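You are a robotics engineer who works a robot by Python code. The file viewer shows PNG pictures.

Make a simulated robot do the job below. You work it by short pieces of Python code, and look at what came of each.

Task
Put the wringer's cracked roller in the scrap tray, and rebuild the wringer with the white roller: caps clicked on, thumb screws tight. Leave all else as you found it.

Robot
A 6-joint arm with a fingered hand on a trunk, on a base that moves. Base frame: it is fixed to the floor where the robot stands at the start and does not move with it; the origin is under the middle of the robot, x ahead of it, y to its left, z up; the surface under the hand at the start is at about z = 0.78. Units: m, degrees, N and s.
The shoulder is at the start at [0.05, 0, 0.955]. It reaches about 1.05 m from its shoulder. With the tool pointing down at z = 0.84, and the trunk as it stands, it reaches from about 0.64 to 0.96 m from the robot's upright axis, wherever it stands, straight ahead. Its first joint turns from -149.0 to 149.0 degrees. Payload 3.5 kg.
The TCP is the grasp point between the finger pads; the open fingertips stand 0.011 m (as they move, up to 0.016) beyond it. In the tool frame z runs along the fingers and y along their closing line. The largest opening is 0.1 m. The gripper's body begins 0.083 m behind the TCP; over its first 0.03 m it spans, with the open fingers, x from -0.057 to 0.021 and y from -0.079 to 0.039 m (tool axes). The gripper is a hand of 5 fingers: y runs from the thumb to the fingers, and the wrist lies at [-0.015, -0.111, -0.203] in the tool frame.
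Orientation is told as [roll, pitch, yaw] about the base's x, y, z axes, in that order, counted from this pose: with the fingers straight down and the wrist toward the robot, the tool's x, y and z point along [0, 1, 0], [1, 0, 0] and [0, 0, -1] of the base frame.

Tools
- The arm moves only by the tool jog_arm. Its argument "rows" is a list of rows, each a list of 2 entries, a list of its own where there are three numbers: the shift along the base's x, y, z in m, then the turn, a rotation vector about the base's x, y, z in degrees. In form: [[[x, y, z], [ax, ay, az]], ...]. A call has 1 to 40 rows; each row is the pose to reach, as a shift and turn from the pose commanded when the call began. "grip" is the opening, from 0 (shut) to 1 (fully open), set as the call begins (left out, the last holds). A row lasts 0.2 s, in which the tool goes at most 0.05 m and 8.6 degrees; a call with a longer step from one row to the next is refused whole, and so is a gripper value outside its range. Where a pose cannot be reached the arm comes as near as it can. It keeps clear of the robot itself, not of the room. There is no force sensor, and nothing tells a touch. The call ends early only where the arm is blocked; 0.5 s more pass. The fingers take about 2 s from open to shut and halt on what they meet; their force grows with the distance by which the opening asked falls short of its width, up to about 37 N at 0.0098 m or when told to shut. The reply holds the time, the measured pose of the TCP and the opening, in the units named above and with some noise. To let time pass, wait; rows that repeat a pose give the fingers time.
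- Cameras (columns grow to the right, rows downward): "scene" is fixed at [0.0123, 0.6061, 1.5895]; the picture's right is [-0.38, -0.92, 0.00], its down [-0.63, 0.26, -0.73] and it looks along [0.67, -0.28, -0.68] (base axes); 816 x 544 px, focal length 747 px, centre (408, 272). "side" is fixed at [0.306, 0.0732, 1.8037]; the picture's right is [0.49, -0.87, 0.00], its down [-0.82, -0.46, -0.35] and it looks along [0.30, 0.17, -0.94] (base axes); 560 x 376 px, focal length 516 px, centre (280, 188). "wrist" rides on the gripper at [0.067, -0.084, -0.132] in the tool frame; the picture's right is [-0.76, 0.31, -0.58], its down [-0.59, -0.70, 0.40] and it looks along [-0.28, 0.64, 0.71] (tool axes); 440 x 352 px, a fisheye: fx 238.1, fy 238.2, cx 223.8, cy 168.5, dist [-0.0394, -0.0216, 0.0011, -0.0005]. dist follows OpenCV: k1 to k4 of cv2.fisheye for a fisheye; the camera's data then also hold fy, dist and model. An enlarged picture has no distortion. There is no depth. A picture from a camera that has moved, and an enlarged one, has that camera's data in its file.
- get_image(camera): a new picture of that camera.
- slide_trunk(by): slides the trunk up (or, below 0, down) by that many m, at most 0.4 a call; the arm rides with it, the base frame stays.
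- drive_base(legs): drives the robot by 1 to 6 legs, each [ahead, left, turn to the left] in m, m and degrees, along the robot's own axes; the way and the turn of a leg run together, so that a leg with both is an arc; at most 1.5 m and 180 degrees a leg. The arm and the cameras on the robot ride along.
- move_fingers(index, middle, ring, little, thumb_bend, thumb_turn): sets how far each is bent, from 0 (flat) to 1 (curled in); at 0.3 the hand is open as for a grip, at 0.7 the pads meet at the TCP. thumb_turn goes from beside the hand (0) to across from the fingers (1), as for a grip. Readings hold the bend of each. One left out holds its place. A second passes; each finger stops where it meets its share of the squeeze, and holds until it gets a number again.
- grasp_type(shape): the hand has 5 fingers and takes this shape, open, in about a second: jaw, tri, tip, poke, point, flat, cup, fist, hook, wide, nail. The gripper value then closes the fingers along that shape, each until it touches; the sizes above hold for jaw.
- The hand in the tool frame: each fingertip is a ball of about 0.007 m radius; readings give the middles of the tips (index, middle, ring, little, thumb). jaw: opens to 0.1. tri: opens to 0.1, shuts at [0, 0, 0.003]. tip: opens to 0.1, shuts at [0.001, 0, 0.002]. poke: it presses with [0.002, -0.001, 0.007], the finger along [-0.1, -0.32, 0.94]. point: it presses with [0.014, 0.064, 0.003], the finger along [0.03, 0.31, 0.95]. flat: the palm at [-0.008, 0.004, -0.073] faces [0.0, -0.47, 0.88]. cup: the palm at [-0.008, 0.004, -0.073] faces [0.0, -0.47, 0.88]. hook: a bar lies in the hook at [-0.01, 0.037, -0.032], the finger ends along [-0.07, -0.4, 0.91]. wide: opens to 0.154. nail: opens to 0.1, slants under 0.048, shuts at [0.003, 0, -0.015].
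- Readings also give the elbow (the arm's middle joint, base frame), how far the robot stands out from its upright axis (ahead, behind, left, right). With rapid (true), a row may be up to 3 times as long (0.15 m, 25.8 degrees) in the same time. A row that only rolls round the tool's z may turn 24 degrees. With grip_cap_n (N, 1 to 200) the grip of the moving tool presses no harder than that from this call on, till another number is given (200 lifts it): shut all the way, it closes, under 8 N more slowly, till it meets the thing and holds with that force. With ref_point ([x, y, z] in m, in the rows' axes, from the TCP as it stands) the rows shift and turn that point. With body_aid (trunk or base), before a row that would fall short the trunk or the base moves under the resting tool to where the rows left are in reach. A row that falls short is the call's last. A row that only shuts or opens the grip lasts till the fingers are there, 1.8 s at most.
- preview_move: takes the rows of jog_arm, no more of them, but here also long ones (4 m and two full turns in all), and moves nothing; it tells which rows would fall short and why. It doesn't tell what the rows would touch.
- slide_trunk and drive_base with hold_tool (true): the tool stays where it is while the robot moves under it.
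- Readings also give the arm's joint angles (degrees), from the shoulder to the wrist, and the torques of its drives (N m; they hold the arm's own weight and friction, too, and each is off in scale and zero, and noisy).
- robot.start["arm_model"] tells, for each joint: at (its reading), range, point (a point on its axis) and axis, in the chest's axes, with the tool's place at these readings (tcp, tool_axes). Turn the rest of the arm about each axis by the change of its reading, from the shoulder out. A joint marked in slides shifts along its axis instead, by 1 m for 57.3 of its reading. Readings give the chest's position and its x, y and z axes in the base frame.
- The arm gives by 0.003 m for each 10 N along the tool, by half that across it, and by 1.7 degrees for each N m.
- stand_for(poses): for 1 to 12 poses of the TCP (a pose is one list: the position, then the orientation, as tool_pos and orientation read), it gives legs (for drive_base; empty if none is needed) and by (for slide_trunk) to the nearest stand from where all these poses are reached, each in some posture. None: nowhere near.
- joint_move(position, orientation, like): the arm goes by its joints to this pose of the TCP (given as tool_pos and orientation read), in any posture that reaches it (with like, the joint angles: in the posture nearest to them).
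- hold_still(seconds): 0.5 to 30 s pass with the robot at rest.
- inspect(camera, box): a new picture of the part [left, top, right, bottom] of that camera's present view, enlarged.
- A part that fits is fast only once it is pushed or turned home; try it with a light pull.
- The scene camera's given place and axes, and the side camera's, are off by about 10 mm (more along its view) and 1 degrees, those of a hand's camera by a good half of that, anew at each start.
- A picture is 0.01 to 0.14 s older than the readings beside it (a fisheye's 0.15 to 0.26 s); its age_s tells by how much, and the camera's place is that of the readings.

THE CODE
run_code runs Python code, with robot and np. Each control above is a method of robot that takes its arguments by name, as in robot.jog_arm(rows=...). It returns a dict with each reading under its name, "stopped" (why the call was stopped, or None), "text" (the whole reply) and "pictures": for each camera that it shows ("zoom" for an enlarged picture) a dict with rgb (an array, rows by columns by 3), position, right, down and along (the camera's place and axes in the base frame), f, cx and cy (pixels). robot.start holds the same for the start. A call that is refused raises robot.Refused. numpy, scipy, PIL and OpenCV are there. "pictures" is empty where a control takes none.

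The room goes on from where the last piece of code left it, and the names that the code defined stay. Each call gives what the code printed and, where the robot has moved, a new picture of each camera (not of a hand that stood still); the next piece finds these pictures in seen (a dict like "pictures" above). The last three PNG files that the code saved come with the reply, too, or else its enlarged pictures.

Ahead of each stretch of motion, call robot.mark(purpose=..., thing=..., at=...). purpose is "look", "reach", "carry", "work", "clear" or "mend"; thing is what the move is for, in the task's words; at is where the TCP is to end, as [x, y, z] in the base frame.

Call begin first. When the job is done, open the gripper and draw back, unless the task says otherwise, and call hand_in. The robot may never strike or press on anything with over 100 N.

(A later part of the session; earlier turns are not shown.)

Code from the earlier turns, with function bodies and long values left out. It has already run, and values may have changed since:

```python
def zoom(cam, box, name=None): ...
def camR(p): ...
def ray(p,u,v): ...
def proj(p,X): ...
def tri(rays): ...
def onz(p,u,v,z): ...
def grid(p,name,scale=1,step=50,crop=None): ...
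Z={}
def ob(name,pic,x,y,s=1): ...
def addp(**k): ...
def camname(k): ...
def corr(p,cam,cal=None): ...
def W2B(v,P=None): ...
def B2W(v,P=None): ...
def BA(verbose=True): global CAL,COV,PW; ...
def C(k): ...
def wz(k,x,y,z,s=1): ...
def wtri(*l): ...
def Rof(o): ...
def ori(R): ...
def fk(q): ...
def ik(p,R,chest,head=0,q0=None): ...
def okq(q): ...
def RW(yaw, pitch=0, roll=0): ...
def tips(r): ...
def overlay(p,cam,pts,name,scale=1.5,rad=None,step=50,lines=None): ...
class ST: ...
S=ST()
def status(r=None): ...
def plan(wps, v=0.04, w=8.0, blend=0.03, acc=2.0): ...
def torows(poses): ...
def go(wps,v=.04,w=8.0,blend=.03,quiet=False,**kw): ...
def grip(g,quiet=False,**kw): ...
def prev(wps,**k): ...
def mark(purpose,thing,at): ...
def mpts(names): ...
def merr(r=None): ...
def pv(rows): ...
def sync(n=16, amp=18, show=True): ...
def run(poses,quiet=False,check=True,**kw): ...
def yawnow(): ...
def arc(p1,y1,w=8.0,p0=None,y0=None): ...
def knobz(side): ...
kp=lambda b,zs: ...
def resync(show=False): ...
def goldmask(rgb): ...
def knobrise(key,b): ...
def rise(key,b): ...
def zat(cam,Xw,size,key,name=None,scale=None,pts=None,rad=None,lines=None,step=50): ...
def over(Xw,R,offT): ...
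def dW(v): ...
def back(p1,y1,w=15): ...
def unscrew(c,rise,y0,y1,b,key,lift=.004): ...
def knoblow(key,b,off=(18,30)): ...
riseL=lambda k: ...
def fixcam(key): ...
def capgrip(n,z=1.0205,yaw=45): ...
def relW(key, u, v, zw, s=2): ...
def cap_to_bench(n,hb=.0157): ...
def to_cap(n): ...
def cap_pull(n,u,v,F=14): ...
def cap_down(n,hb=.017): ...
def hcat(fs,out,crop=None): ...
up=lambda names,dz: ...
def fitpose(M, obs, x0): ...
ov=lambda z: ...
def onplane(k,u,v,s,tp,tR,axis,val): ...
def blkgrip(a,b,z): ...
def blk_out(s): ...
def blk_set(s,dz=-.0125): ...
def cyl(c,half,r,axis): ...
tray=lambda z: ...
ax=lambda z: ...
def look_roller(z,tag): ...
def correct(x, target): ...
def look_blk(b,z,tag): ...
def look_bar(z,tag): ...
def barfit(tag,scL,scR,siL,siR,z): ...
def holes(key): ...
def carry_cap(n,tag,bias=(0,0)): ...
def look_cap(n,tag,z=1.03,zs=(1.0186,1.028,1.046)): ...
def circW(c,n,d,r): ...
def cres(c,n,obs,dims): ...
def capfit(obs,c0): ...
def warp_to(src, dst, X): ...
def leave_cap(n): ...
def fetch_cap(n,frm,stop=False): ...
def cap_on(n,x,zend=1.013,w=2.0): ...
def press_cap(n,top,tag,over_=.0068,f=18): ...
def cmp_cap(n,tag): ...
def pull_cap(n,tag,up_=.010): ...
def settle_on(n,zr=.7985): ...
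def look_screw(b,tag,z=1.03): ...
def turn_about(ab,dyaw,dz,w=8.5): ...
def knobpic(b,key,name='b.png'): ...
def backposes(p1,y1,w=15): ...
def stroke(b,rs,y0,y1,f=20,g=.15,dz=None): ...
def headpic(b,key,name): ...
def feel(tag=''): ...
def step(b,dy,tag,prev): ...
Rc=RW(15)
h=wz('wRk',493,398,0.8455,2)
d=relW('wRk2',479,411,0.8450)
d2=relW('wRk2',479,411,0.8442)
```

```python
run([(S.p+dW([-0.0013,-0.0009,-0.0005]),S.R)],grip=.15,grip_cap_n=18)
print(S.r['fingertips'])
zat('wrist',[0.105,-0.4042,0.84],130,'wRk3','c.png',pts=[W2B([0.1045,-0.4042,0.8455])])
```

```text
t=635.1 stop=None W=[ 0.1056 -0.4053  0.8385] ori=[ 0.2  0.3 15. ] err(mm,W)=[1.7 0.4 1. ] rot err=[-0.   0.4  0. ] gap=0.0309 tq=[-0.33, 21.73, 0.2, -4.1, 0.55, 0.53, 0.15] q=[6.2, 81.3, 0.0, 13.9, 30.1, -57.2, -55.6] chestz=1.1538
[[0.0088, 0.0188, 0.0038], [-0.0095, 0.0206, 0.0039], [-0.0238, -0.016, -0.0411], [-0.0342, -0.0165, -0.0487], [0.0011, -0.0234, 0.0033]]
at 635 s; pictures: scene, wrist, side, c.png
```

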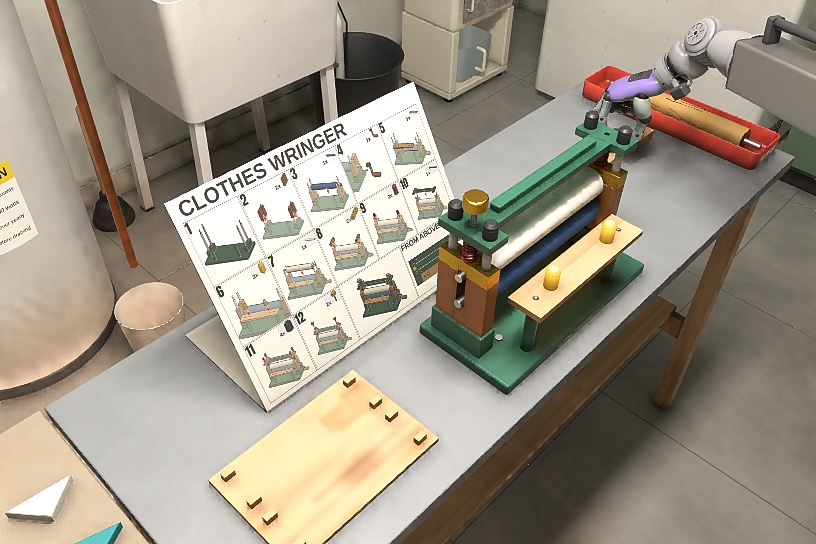

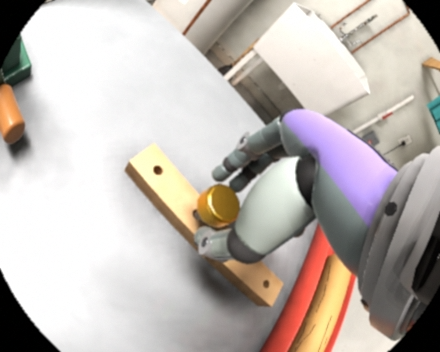

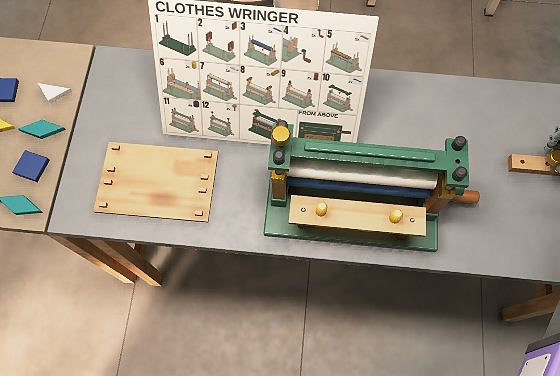

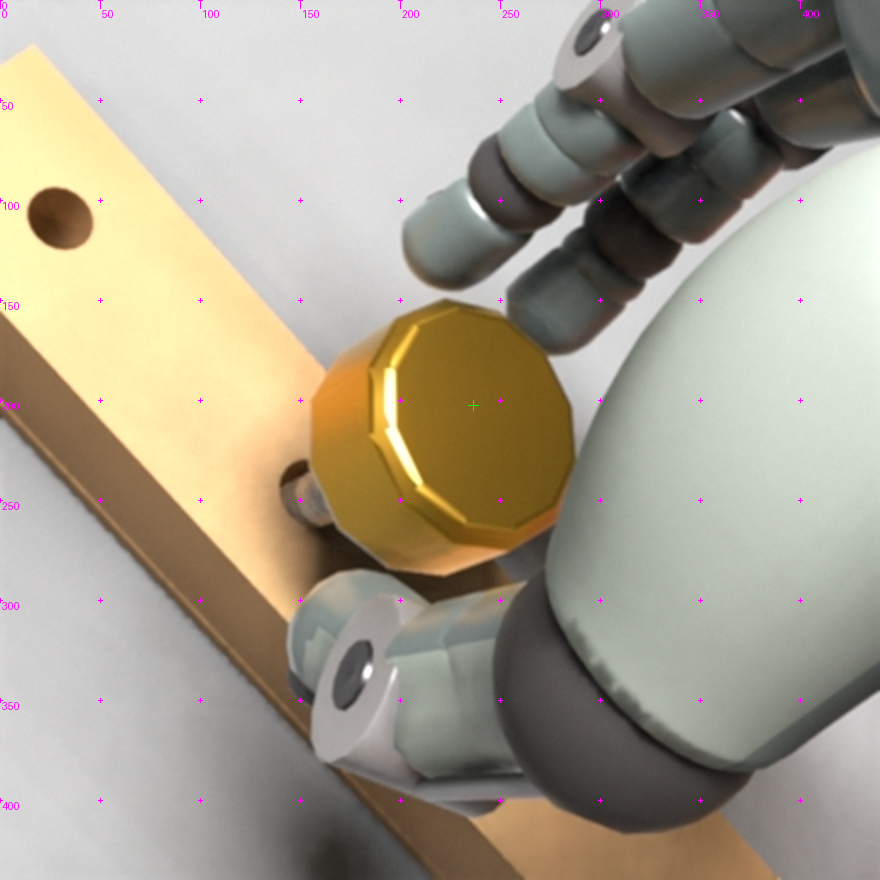

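```python
zat('wrist',[0.105,-0.4042,0.84],130,'wRk4','c.png',pts=[W2B([0.1045,-0.4042,0.8455])])
r=robot.get_image(camera='wrist'); print({k:v for k,v in r.items() if k not in('pictures','text')})
```

```text
{'stopped': None, 'taken': ''}
at 635 s; pictures: c.png
```

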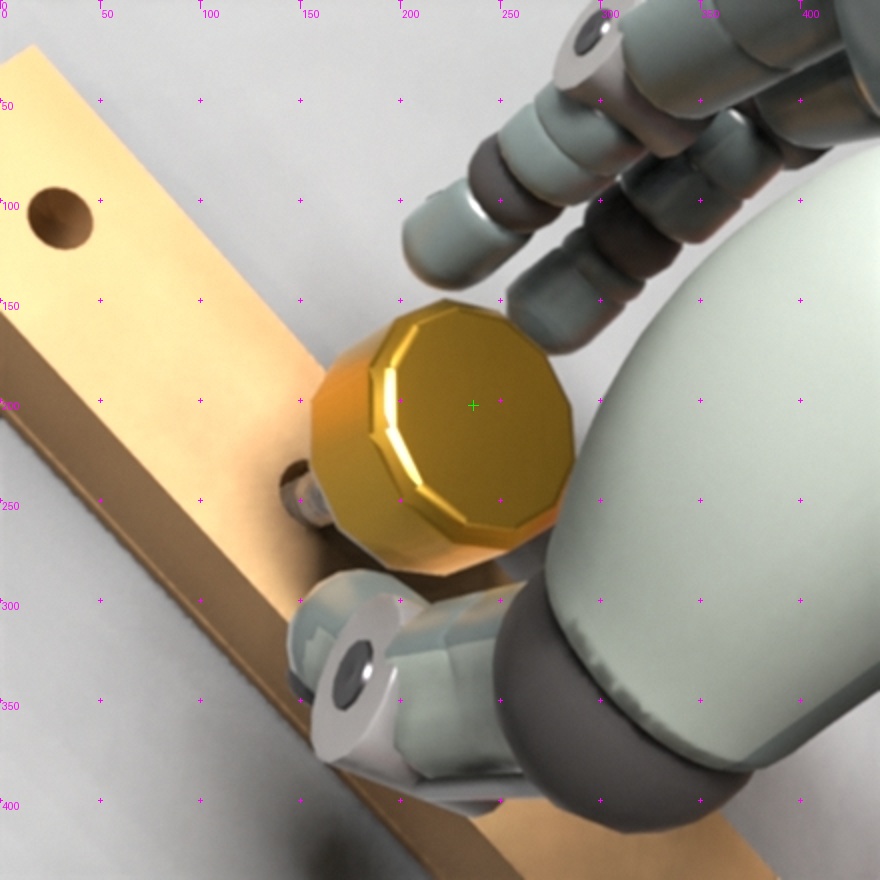

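```python
grip(.15,grip_cap_n=18)
print(S.r['fingertips'])
zat('wrist',[0.105,-0.4042,0.84],130,'wRk4','c.png',pts=[W2B([0.1045,-0.4042,0.8455])])
```

```text
t=635.8 stop=None W=[ 0.1057 -0.4053  0.8382] ori=[ 0.2  0.3 14.9] err(mm,W)=[1.8 0.4 0.7] rot err=[-0.   0.4 -0.1] gap=0.0246 tq=[0.34, 22.14, 0.56, -4.73, 0.51, 0.46, 0.1] q=[6.2, 81.2, 0.0, 13.9, 30.1, -57.2, -55.7] chestz=1.1538
[[0.0094, 0.0167, 0.0044], [-0.0085, 0.018, 0.0028], [-0.0247, -0.0175, -0.0454], [-0.0318, -0.0169, -0.0542], [0.0003, -0.0218, 0.0036]]
at 636 s; pictures: scene, wrist, side, c.png
```

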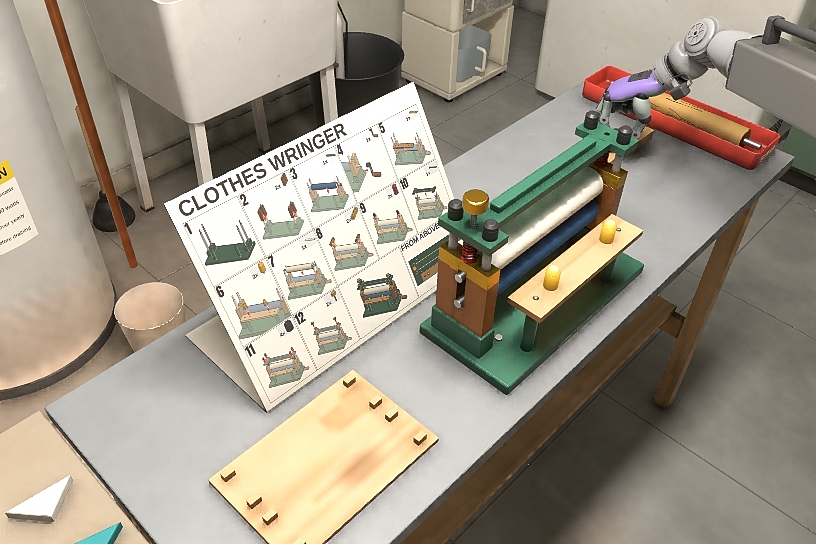

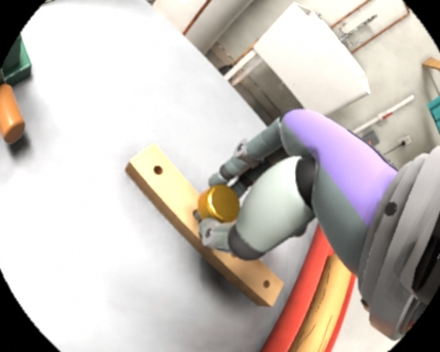

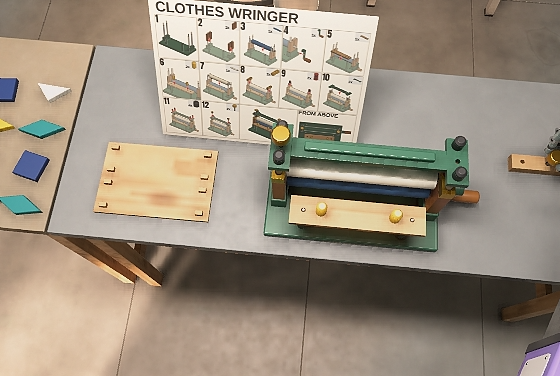

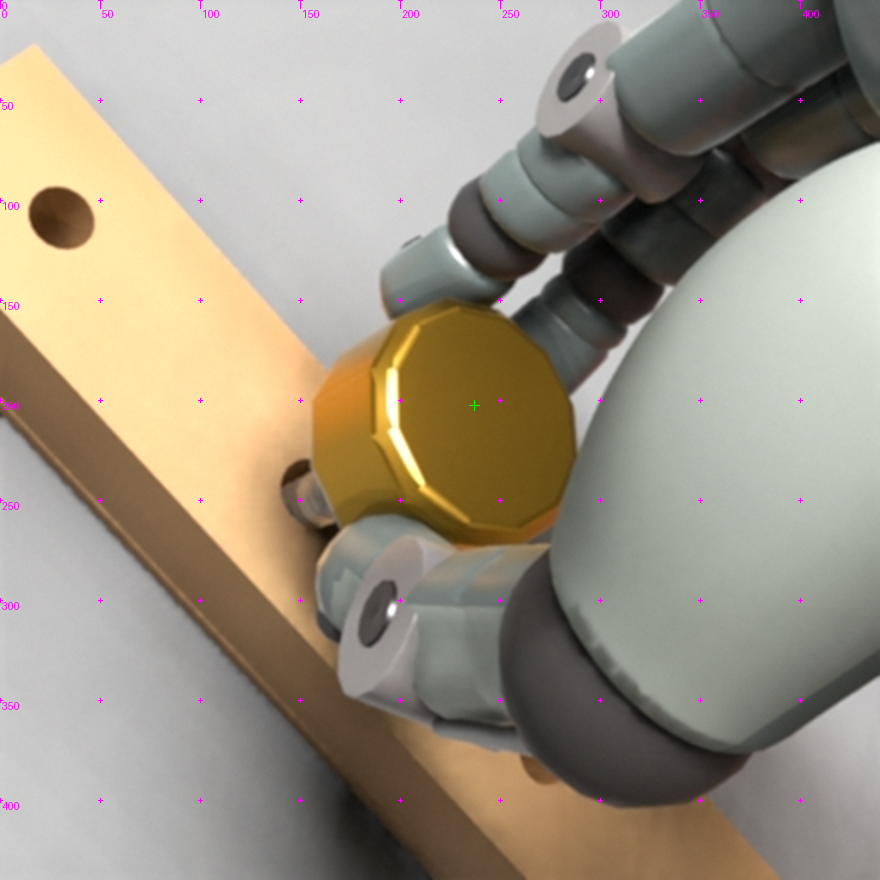

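```python
mark('carry','right thumb screw',W2B([0,-.1495,1.0535]))
p0=B2W(S.p); R54=RW(54)
poses=plan([(W2B([p0[0],p0[1],0.89]),Rc,.012),(W2B([0.09,-0.38,1.0]),RW(25),.04),(W2B([0.03,-0.25,1.105]),RW(44),.04),(W2B([0,-.1495,1.105]),R54,.04),(W2B([0,-.1495,1.064]),R54,.015)],.04,8.0,.02)
print(len(poses))
run(poses); print(S.r['fingertips'])
look_screw(-.1502,'110')
```

```text
18
Traceback (most recent call last):
  File "code188", line 5, in <module>
    run(poses); print(S.r['fingertips'])
    ~~~^^^^^^^
  File "code28", line 8, in run
    if not ok: raise RuntimeError('preview: '+t)
               ^^^^^^^^^^^^^^^^^^^^^^^^^^^^^^^^^
RuntimeError: preview: would fall short: row 15 (row 15: the arm would meet the robot's body; short by 0.005 m and 1.0 degrees; another posture of the arm reaches the last pose; with body_aid the robot looks for a place from which the rows are in reach)
fingertips at the last pose, as now bent (base frame): [[0.746, -0.006, 1.06], [0.763, -0.009, 1.061], [0.771, -0.048, 1.109], [0.779, -0.048, 1.118], [0.746, -0.046, 1.061]]
at 636 s; pictures: scene, wrist, side
```

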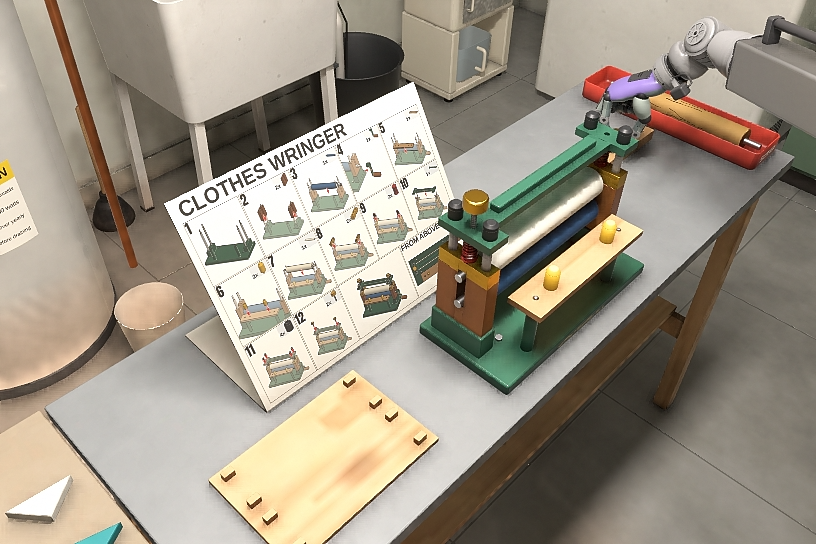

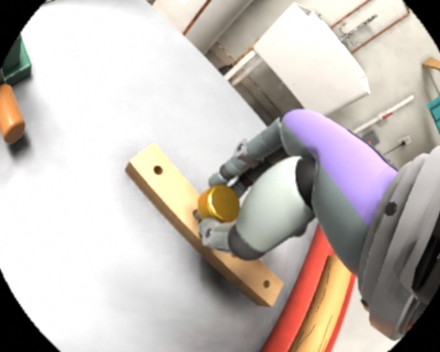

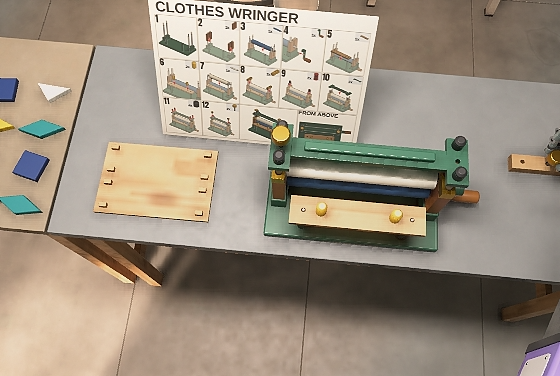

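```python
def mk(yt,yh,zt=1.10):
    return plan([(W2B([p0[0],p0[1],0.89]),Rc,.012),(W2B([0.09,-0.38,1.0]),RW(22),.04),(W2B([0.03,-0.25,zt]),RW(yt-10),.04),(W2B([0,-.1495,zt]),RW(yt),.04),(W2B([0,-.1495,1.064]),RW(yh),.015)],.04,8.0,.02)
for yt,yh in [(50,54),(46,54),(46,52),(46,50),(44,48),(40,45)]:
    ps=mk(yt,yh); ok,_,t=pv(torows(ps)); print(yt,yh,len(ps),ok,t[:130] if not ok else '')
```

```text
50 54 18 True 
46 54 18 True 
46 52 18 True 
46 50 18 True 
44 48 18 True 
40 45 18 True
at 636 s; pictures: scene, wrist, side
```

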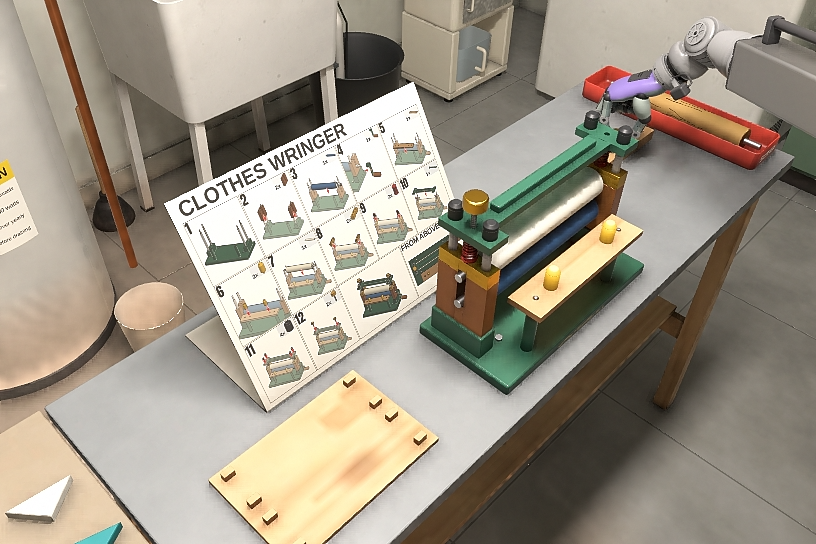

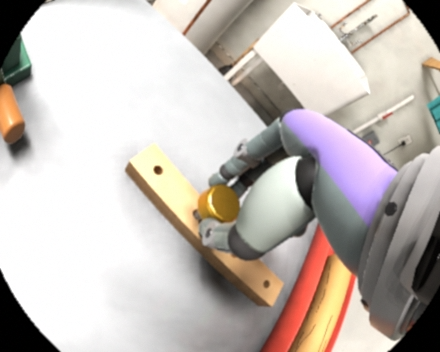

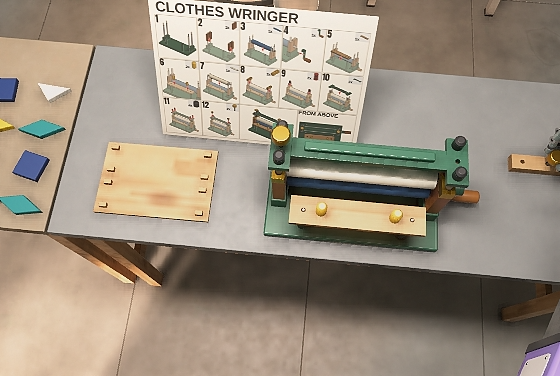

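```python
run(mk(46,50)); print(S.r['fingertips'])
look_screw(-.1502,'110')
```

```text
t=639.8 stop=None W=[ 0.     -0.1488  1.0671] ori=[ 0.1  0.6 50.2] err(mm,W)=[0.  0.7 3.1] rot err=[-0.5  0.3  0.2] gap=0.0217 tq=[-1.25, 18.9, 0.21, 5.68, 0.72, 0.51, 0.19] q=[-8.6, 101.4, 0.0, 6.4, 32.8, -84.9, -63.0] chestz=1.1538
[[0.0103, 0.0167, 0.0046], [-0.0091, 0.017, 0.0046], [-0.0225, -0.0208, -0.0544], [-0.0315, -0.0174, -0.0626], [0.0003, -0.0218, 0.0036]]
at 640 s; pictures: scene, wrist, side, a.png, b.png, c.png
```

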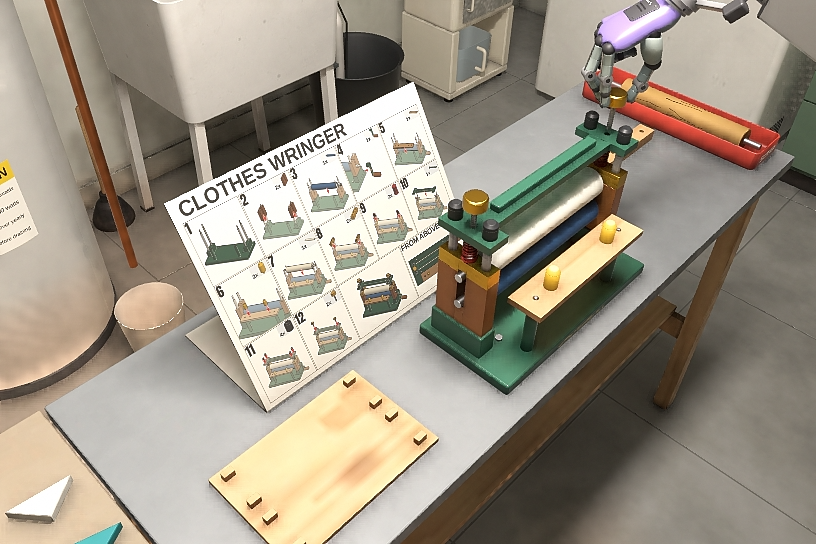

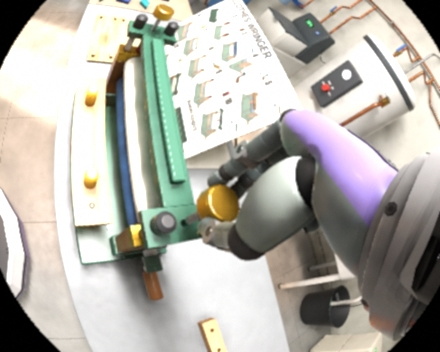

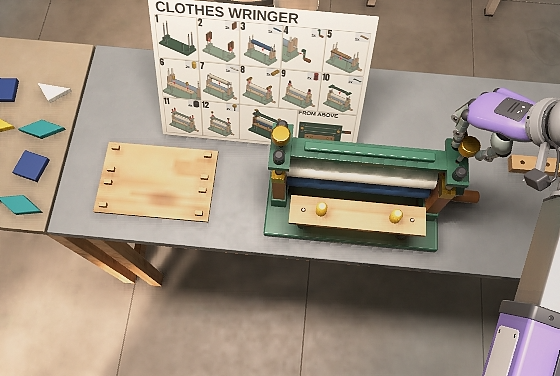

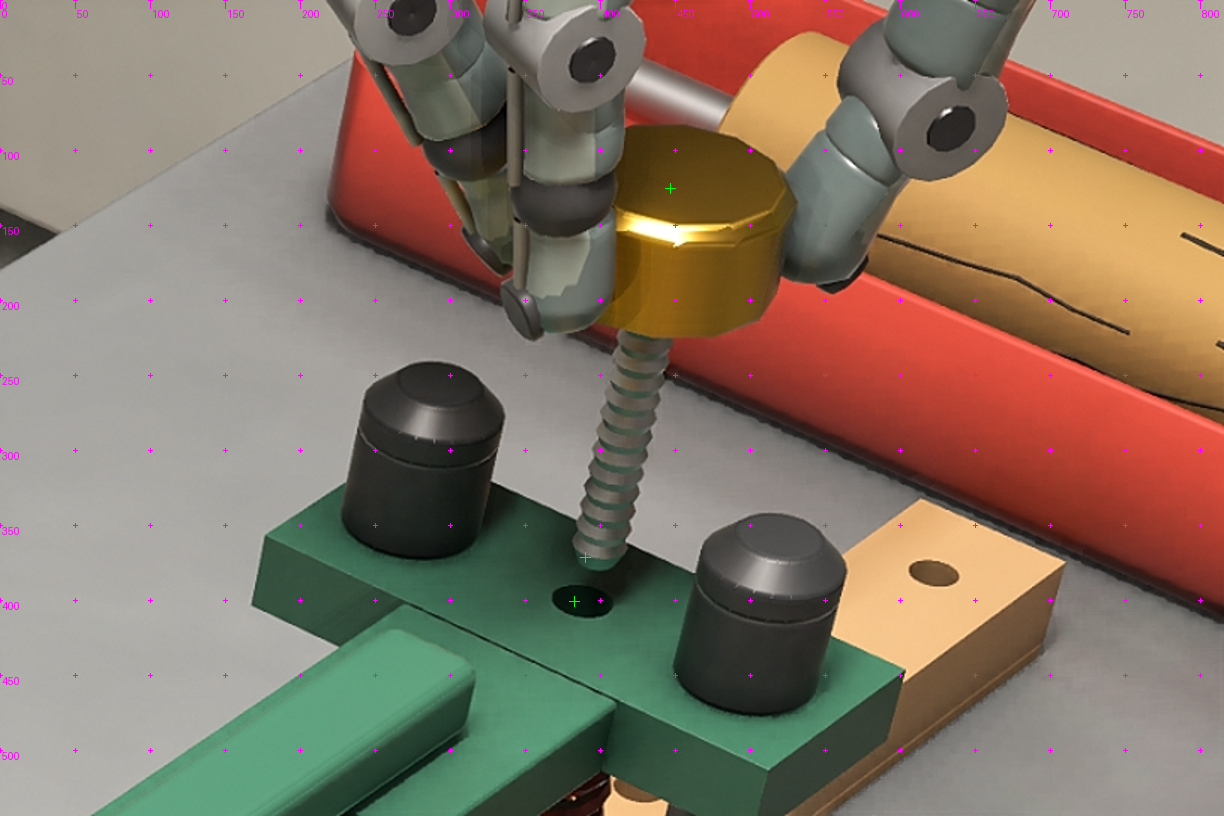

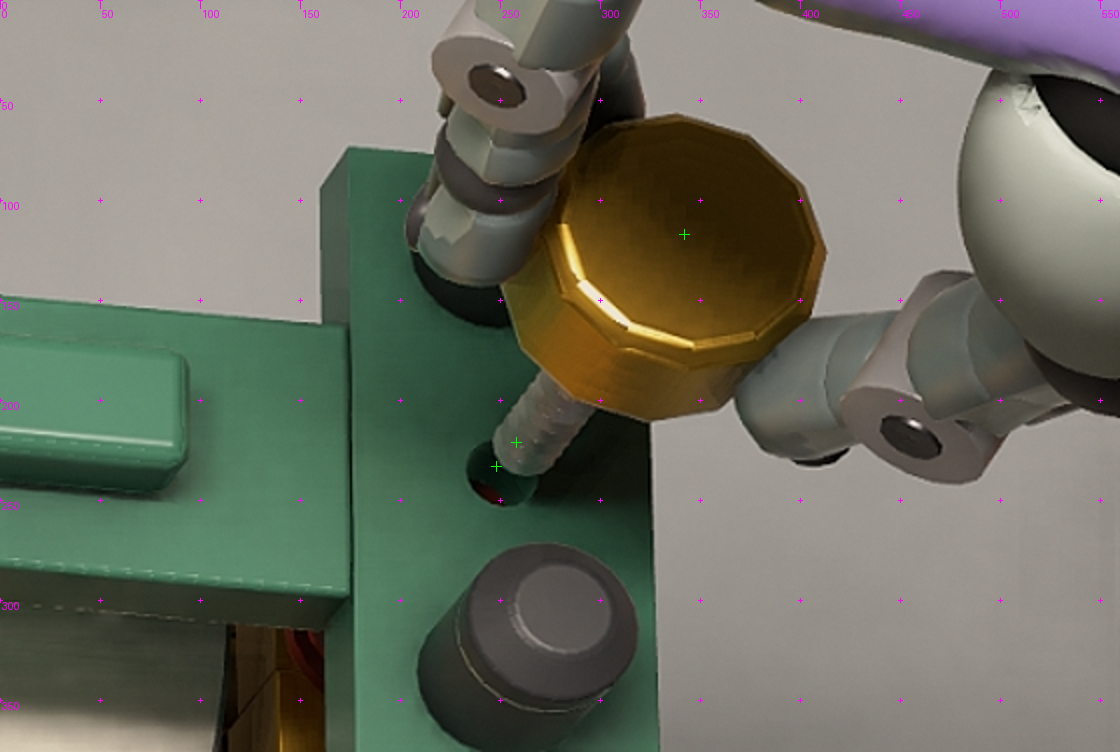

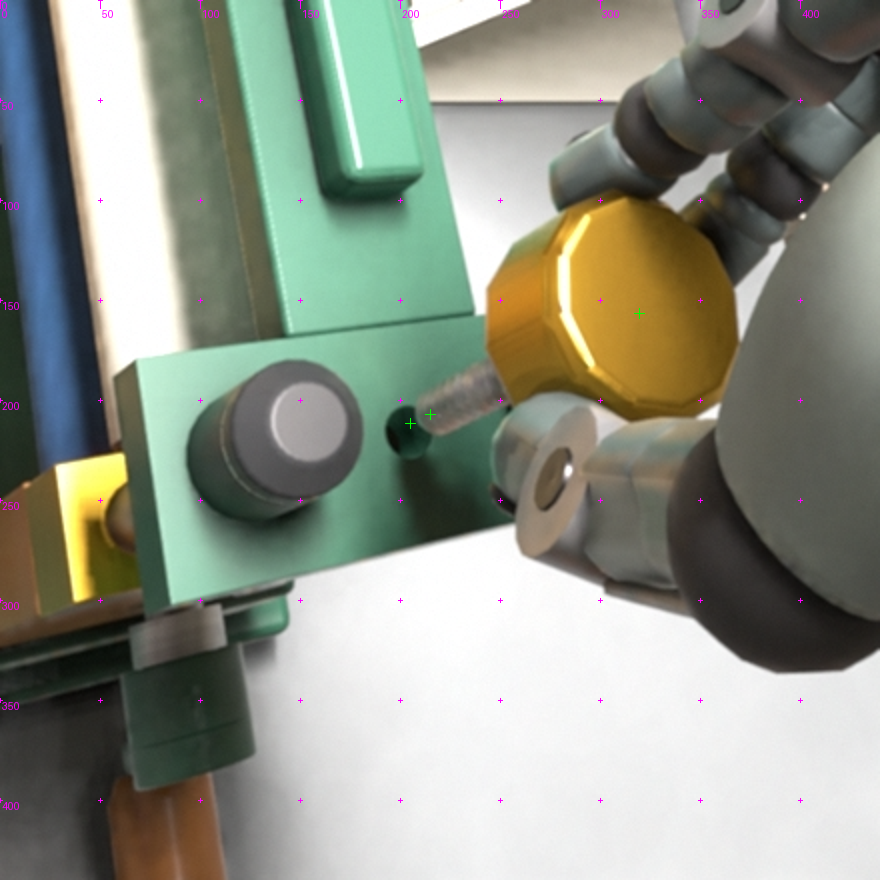

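```python
H=wtri(('sc110',583,601,1.5),('si110',502,472,2)); H3=wtri(('sc110',583,601,1.5),('si110',502,472,2),('w110',409,432,2))
T=wtri(('sc110',598,559,1.5),('si110',523,447,2)); T3=wtri(('sc110',598,559,1.5),('si110',523,447,2),('w110',433,415,2))
K=wtri(('sc110',686,176,1.5),('si110',688,228,2)); K3=wtri(('sc110',686,176,1.5),('si110',688,228,2),('w110',652,312,2))
for n,x in zip('H H3 T T3 K K3'.split(),(H,H3,T,T3,K,K3)): print(n,x)
for t,k in ((T,K),(T3,K3)):
    d=k[0]-t[0]; print(np.linalg.norm(d),np.degrees(d[:2]/d[2]))
for key,s,h,t,k in (('sc110',1.5,(583,601),(598,559),(686,176)),('si110',2,(502,472),(523,447),(688,228)),('w110',2,(409,432),(433,415),(652,312))):
    print(key,wz(key,*h,1.0047,s),wz(key,*t,1.0125,s),wz(key,*k,1.0725,s))
```

```text
H (array([-0.0009, -0.1507,  1.005 ]), array([0.1, 0.1]))
H3 (array([-0.0005, -0.1512,  1.0045]), array([0.2, 0.3, 0.2]))
T (array([-0.0012, -0.151 ,  1.0122]), array([0.5, 0.5]))
T3 (array([-0.001 , -0.1507,  1.0127]), array([0.9, 0.1, 0.8]))
K (array([-0.0015, -0.1495,  1.0737]), array([0.7, 0.7]))
K3 (array([-0.0007, -0.1504,  1.0731]), array([0.9, 0.7, 0.7]))
0.06145135931041805 [-0.2886  1.351 ]
0.06039471832730965 [0.211  0.3181]
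sc110 [-0.0008 -0.1512  1.0047] [-0.0019 -0.1504  1.0125] [-0.0013 -0.1512  1.0725]
si110 [-0.0007 -0.1508  1.0047] [-0.0008 -0.1508  1.0125] [-0.0002 -0.1499  1.0725]
w110 [-0.0005 -0.1515  1.0047] [ 0.0001 -0.1505  1.0125] [ 0.0005 -0.1506  1.0725]
at 640 s; pictures: none, as the robot has not moved
```

```python
go([(S.p+dW([0.0002,-0.0003,-0.0085]),S.R)],v=.004)
look_screw(-.1502,'111')
```

```text
t=640.7 stop=None W=[-0.0002 -0.1494  1.0576] ori=[ 0.   0.6 50.2] err(mm,W)=[-0.4  0.4  2.1] rot err=[-0.6  0.2  0.2] gap=0.0217 tq=[-0.6, 18.53, 0.6, 4.78, 0.76, 0.39, 0.12] q=[-8.6, 100.6, 0.0, 6.3, 32.8, -84.2, -63.4] chestz=1.1538
at 641 s; pictures: scene, wrist, side, a.png, b.png, c.png
```

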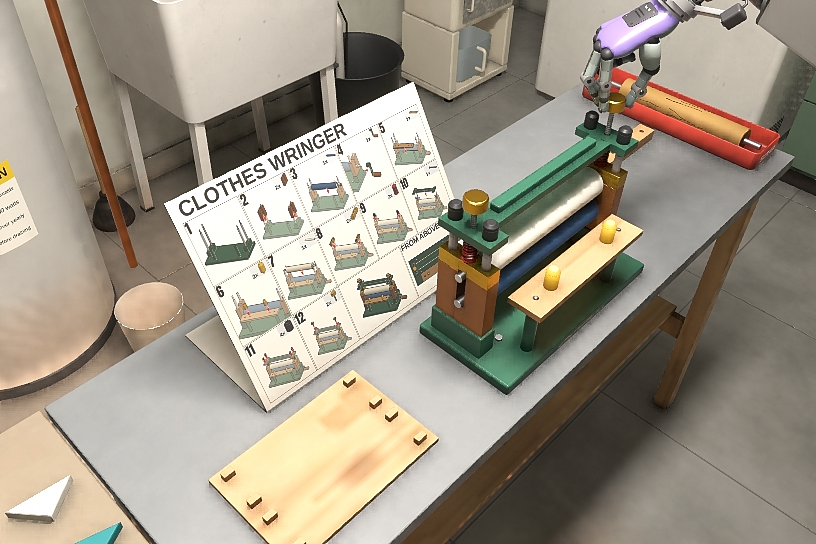

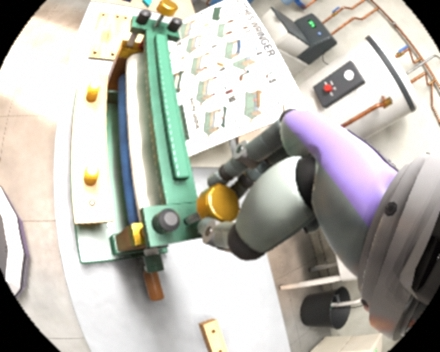

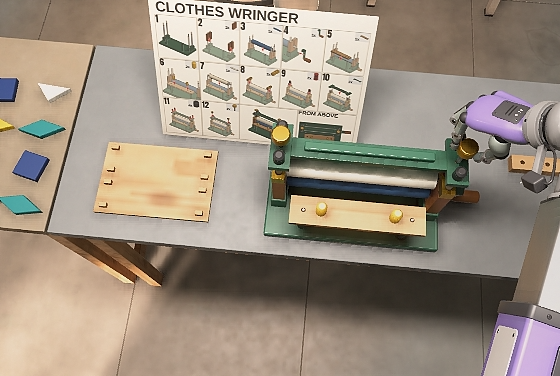

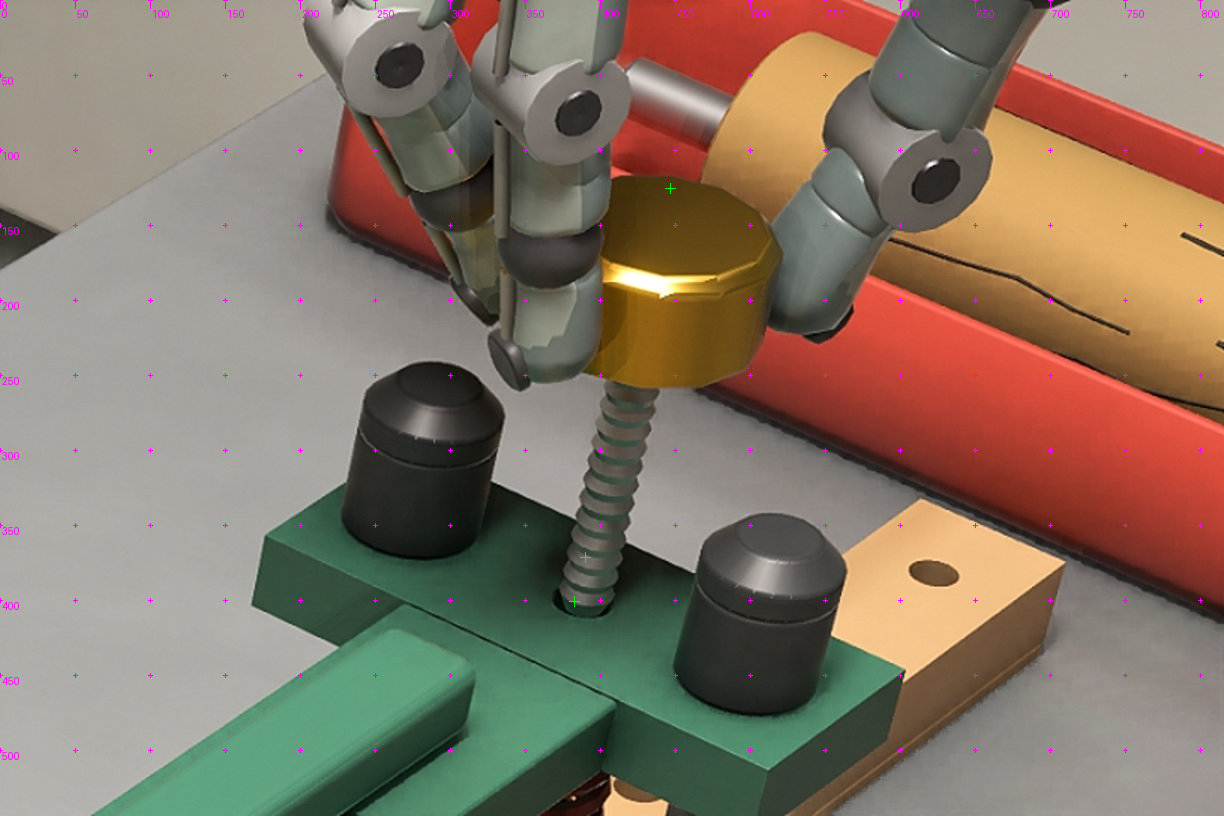

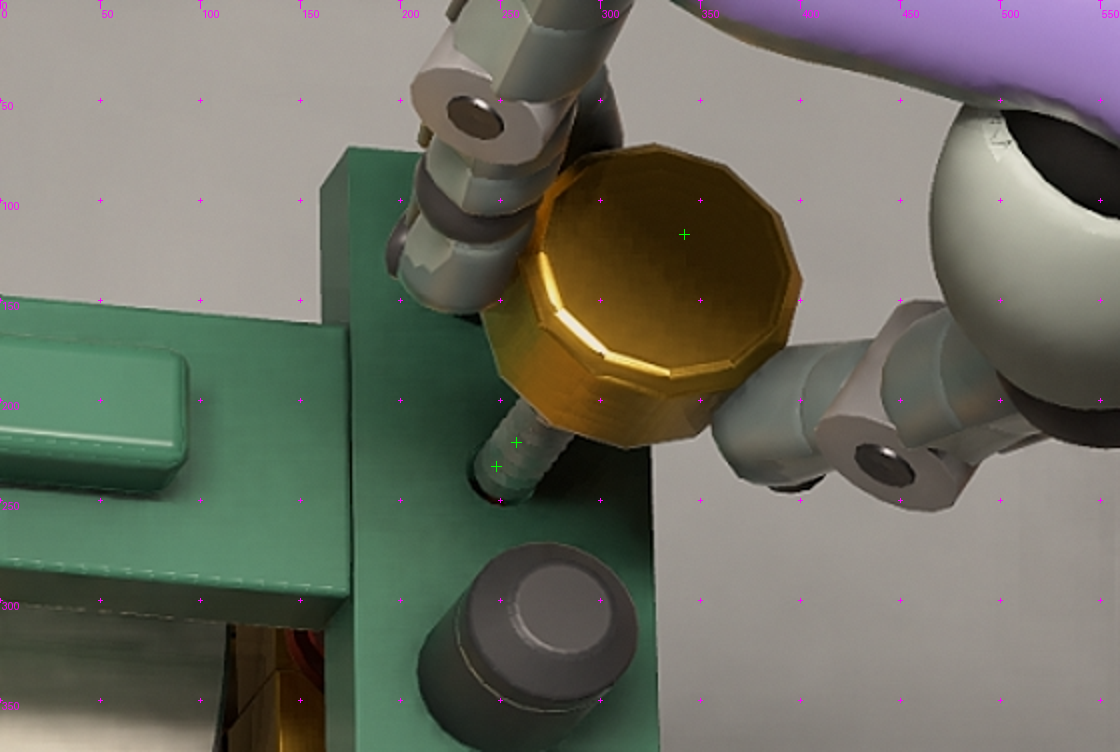

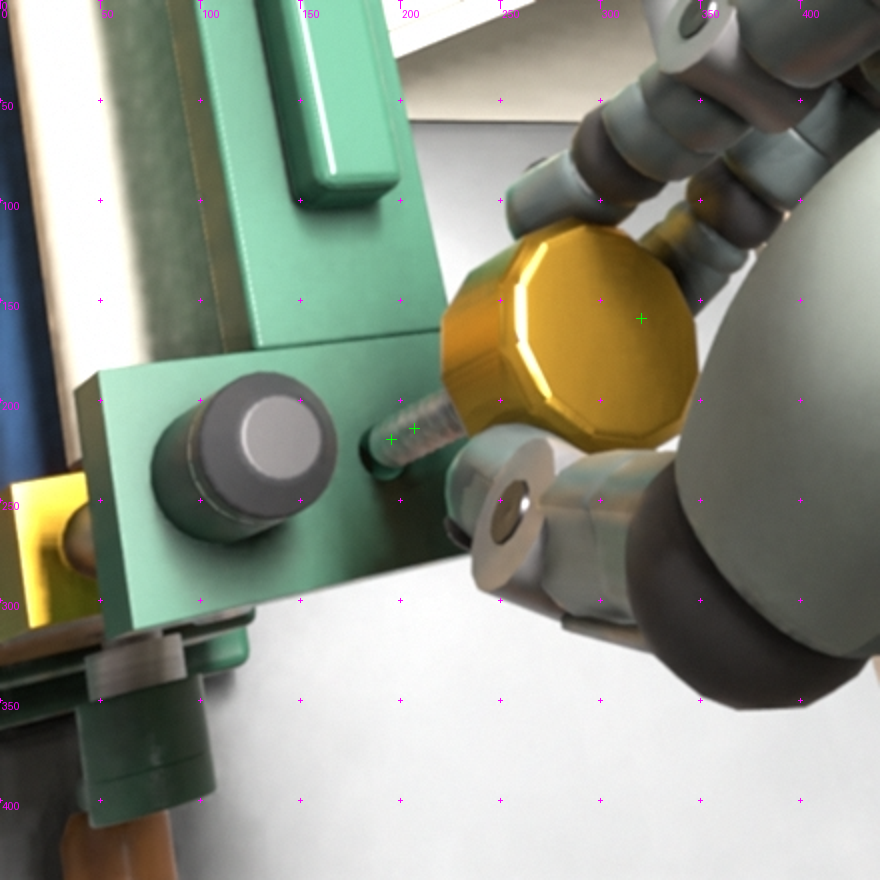

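```python
knobpic(-.1502,'sc111k','b.png')
try: print('rise',rise('sc111k',-.1502))
except Exception as e: print('rise?',e)
mark('work','right thumb screw',W2B([0,-.1495,1.0525]))
go([(S.p+dW([0,0,-0.0028]),S.R)],v=.003)
knobpic(-.1502,'sc112k','b.png')
try: print('rise',rise('sc112k',-.1502))
except Exception as e: print('rise?',e)
print(B2W(S.p))
```

```text
rise 0.012927821888257607
t=641.3 stop=None W=[ 0.0012 -0.149   1.056 ] ori=[ 0.   0.6 50.2] err(mm,W)=[1.  0.8 3.3] rot err=[-0.6  0.2  0.2] gap=0.0217 tq=[-1.29, 13.36, 0.39, 2.35, 0.54, 0.06, 0.11] q=[-8.7, 100.4, 0.0, 6.3, 32.9, -84.0, -63.5] chestz=1.1539
rise 0.01186681573507705
[ 0.0002 -0.1498  1.0527]
at 641 s; pictures: scene, wrist, side, b.png
```

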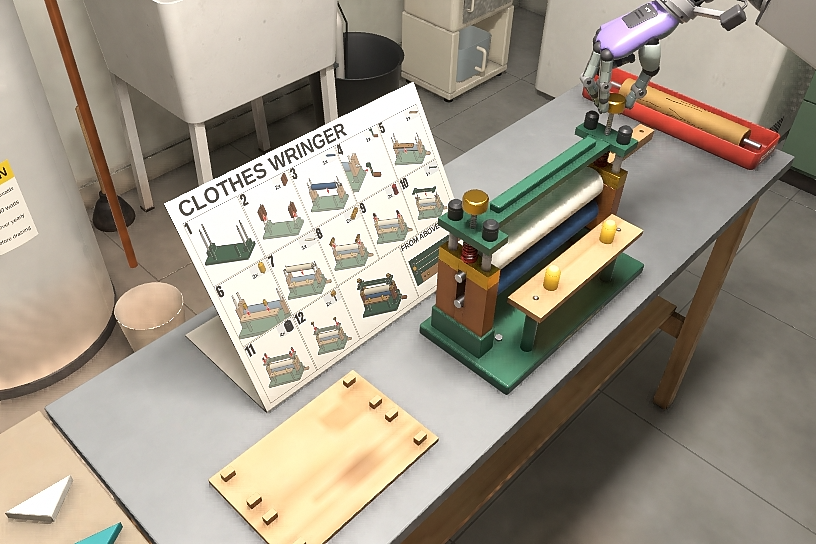

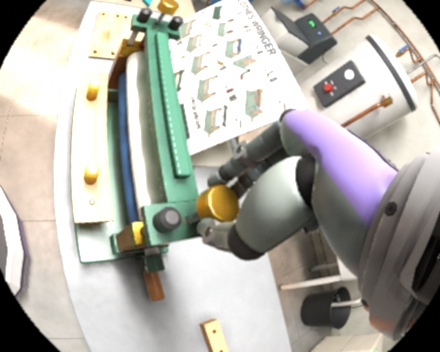

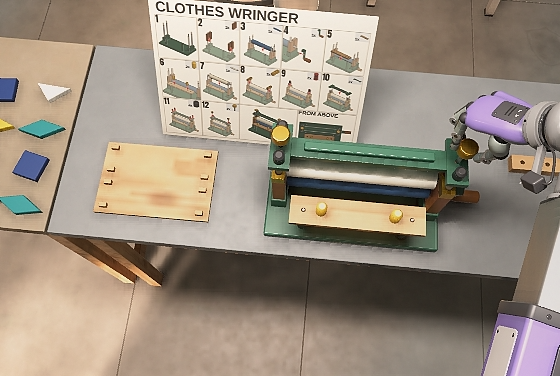

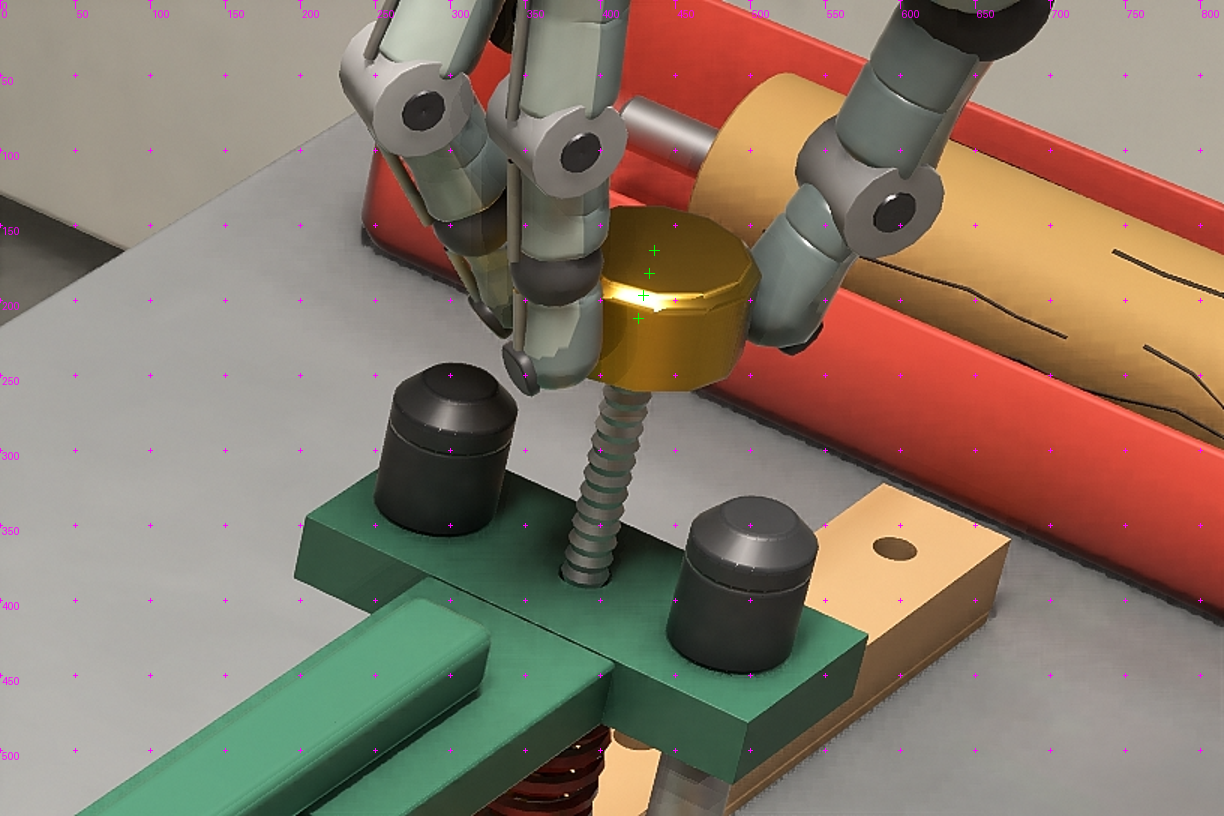

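```python
run(turn_about([-0.0005,-0.1506],-164,-0.0006)); feel()
knobpic(-.1502,'sc113k','b.png')
try: print('rise',rise('sc113k',-.1502), knobrise('sc113k',-.1502), knobrise('sc112k',-.1502))
except Exception as e: print('rise?',e)
```

```text
t=646.0 stop=None W=[ 0.0009 -0.1516  1.053 ] ori=[   0.5    0.2 -114.3] err(mm,W)=[ 1.8 -0.   0.9] rot err=[ 0.2 -0.5 -0.3] gap=0.0227 tq=[-1.94, 18.16, 0.23, -0.54, -0.09, -1.3, -0.15] q=[-28.0, 99.2, 0.0, 10.2, -35.3, -113.9, 108.5] chestz=1.1538
 yaw -114.0 j7 -0.15 j5 -0.09 j6 -1.3 tips x [0.0074, -0.01, 0.0017] gap 0.0227
rise 0.01027530650530622 (np.float64(18.07302457216212), np.float64(-14.022411561549678)) (np.float64(19.664533801932947), np.float64(-12.430902331778844))
at 646 s; pictures: scene, wrist, side, b.png
```

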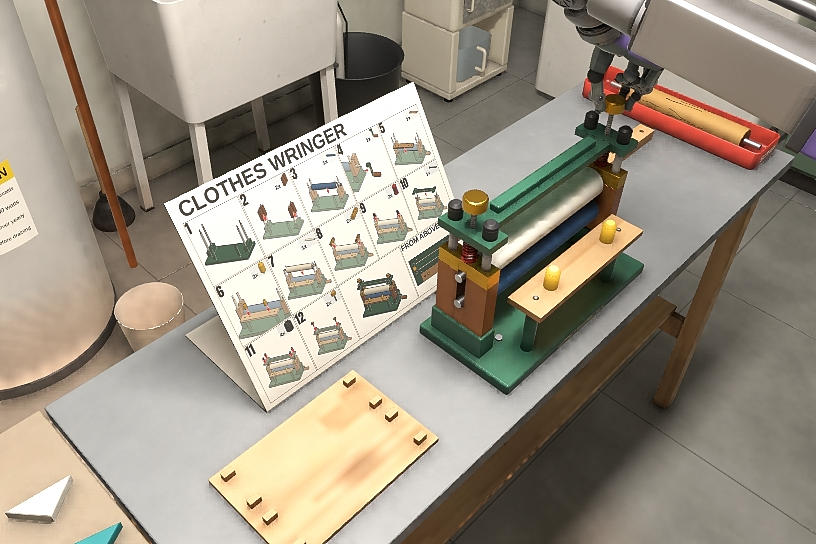

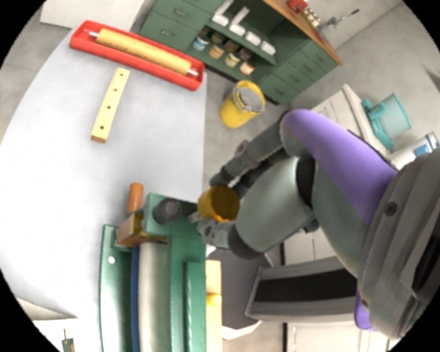

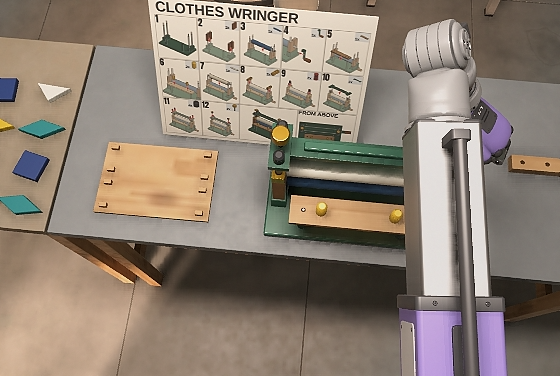

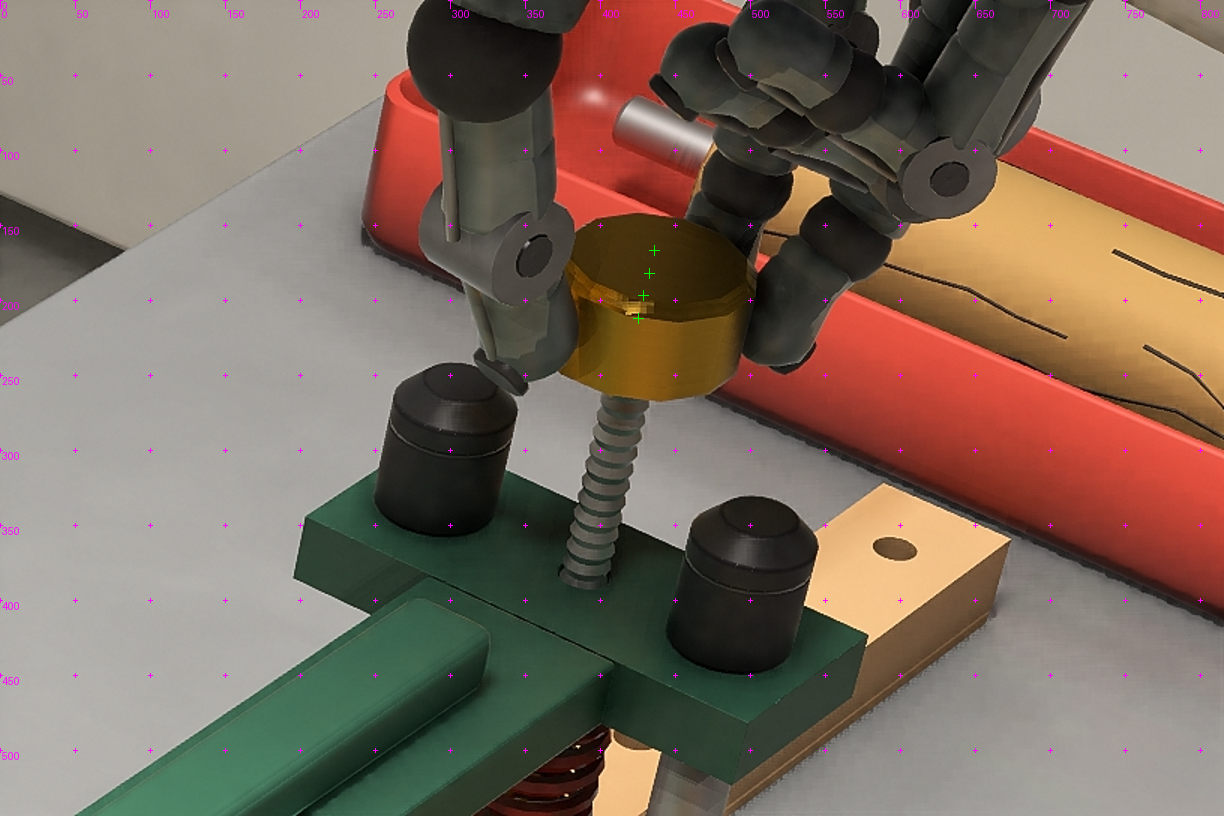

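```python
go([(S.p+[0,0,0.0035],S.R)],v=.004)
knobpic(-.1502,'sc114k','b.png')
print('rise',rise('sc114k',-.1502))
```

```text
t=646.4 stop=None W=[ 0.001  -0.1518  1.0533] ori=[   0.4    0.2 -114.3] err(mm,W)=[ 2.  -0.2 -2.3] rot err=[ 0.2 -0.4 -0.3] gap=0.0227 tq=[-1.1, 21.44, 0.13, 1.7, -0.7, -1.13, -0.07] q=[-27.9, 99.2, 0.0, 10.3, -35.3, -114.0, 108.4] chestz=1.1537
rise 0.01027530650530622
at 646 s; pictures: scene, wrist, side, b.png
```

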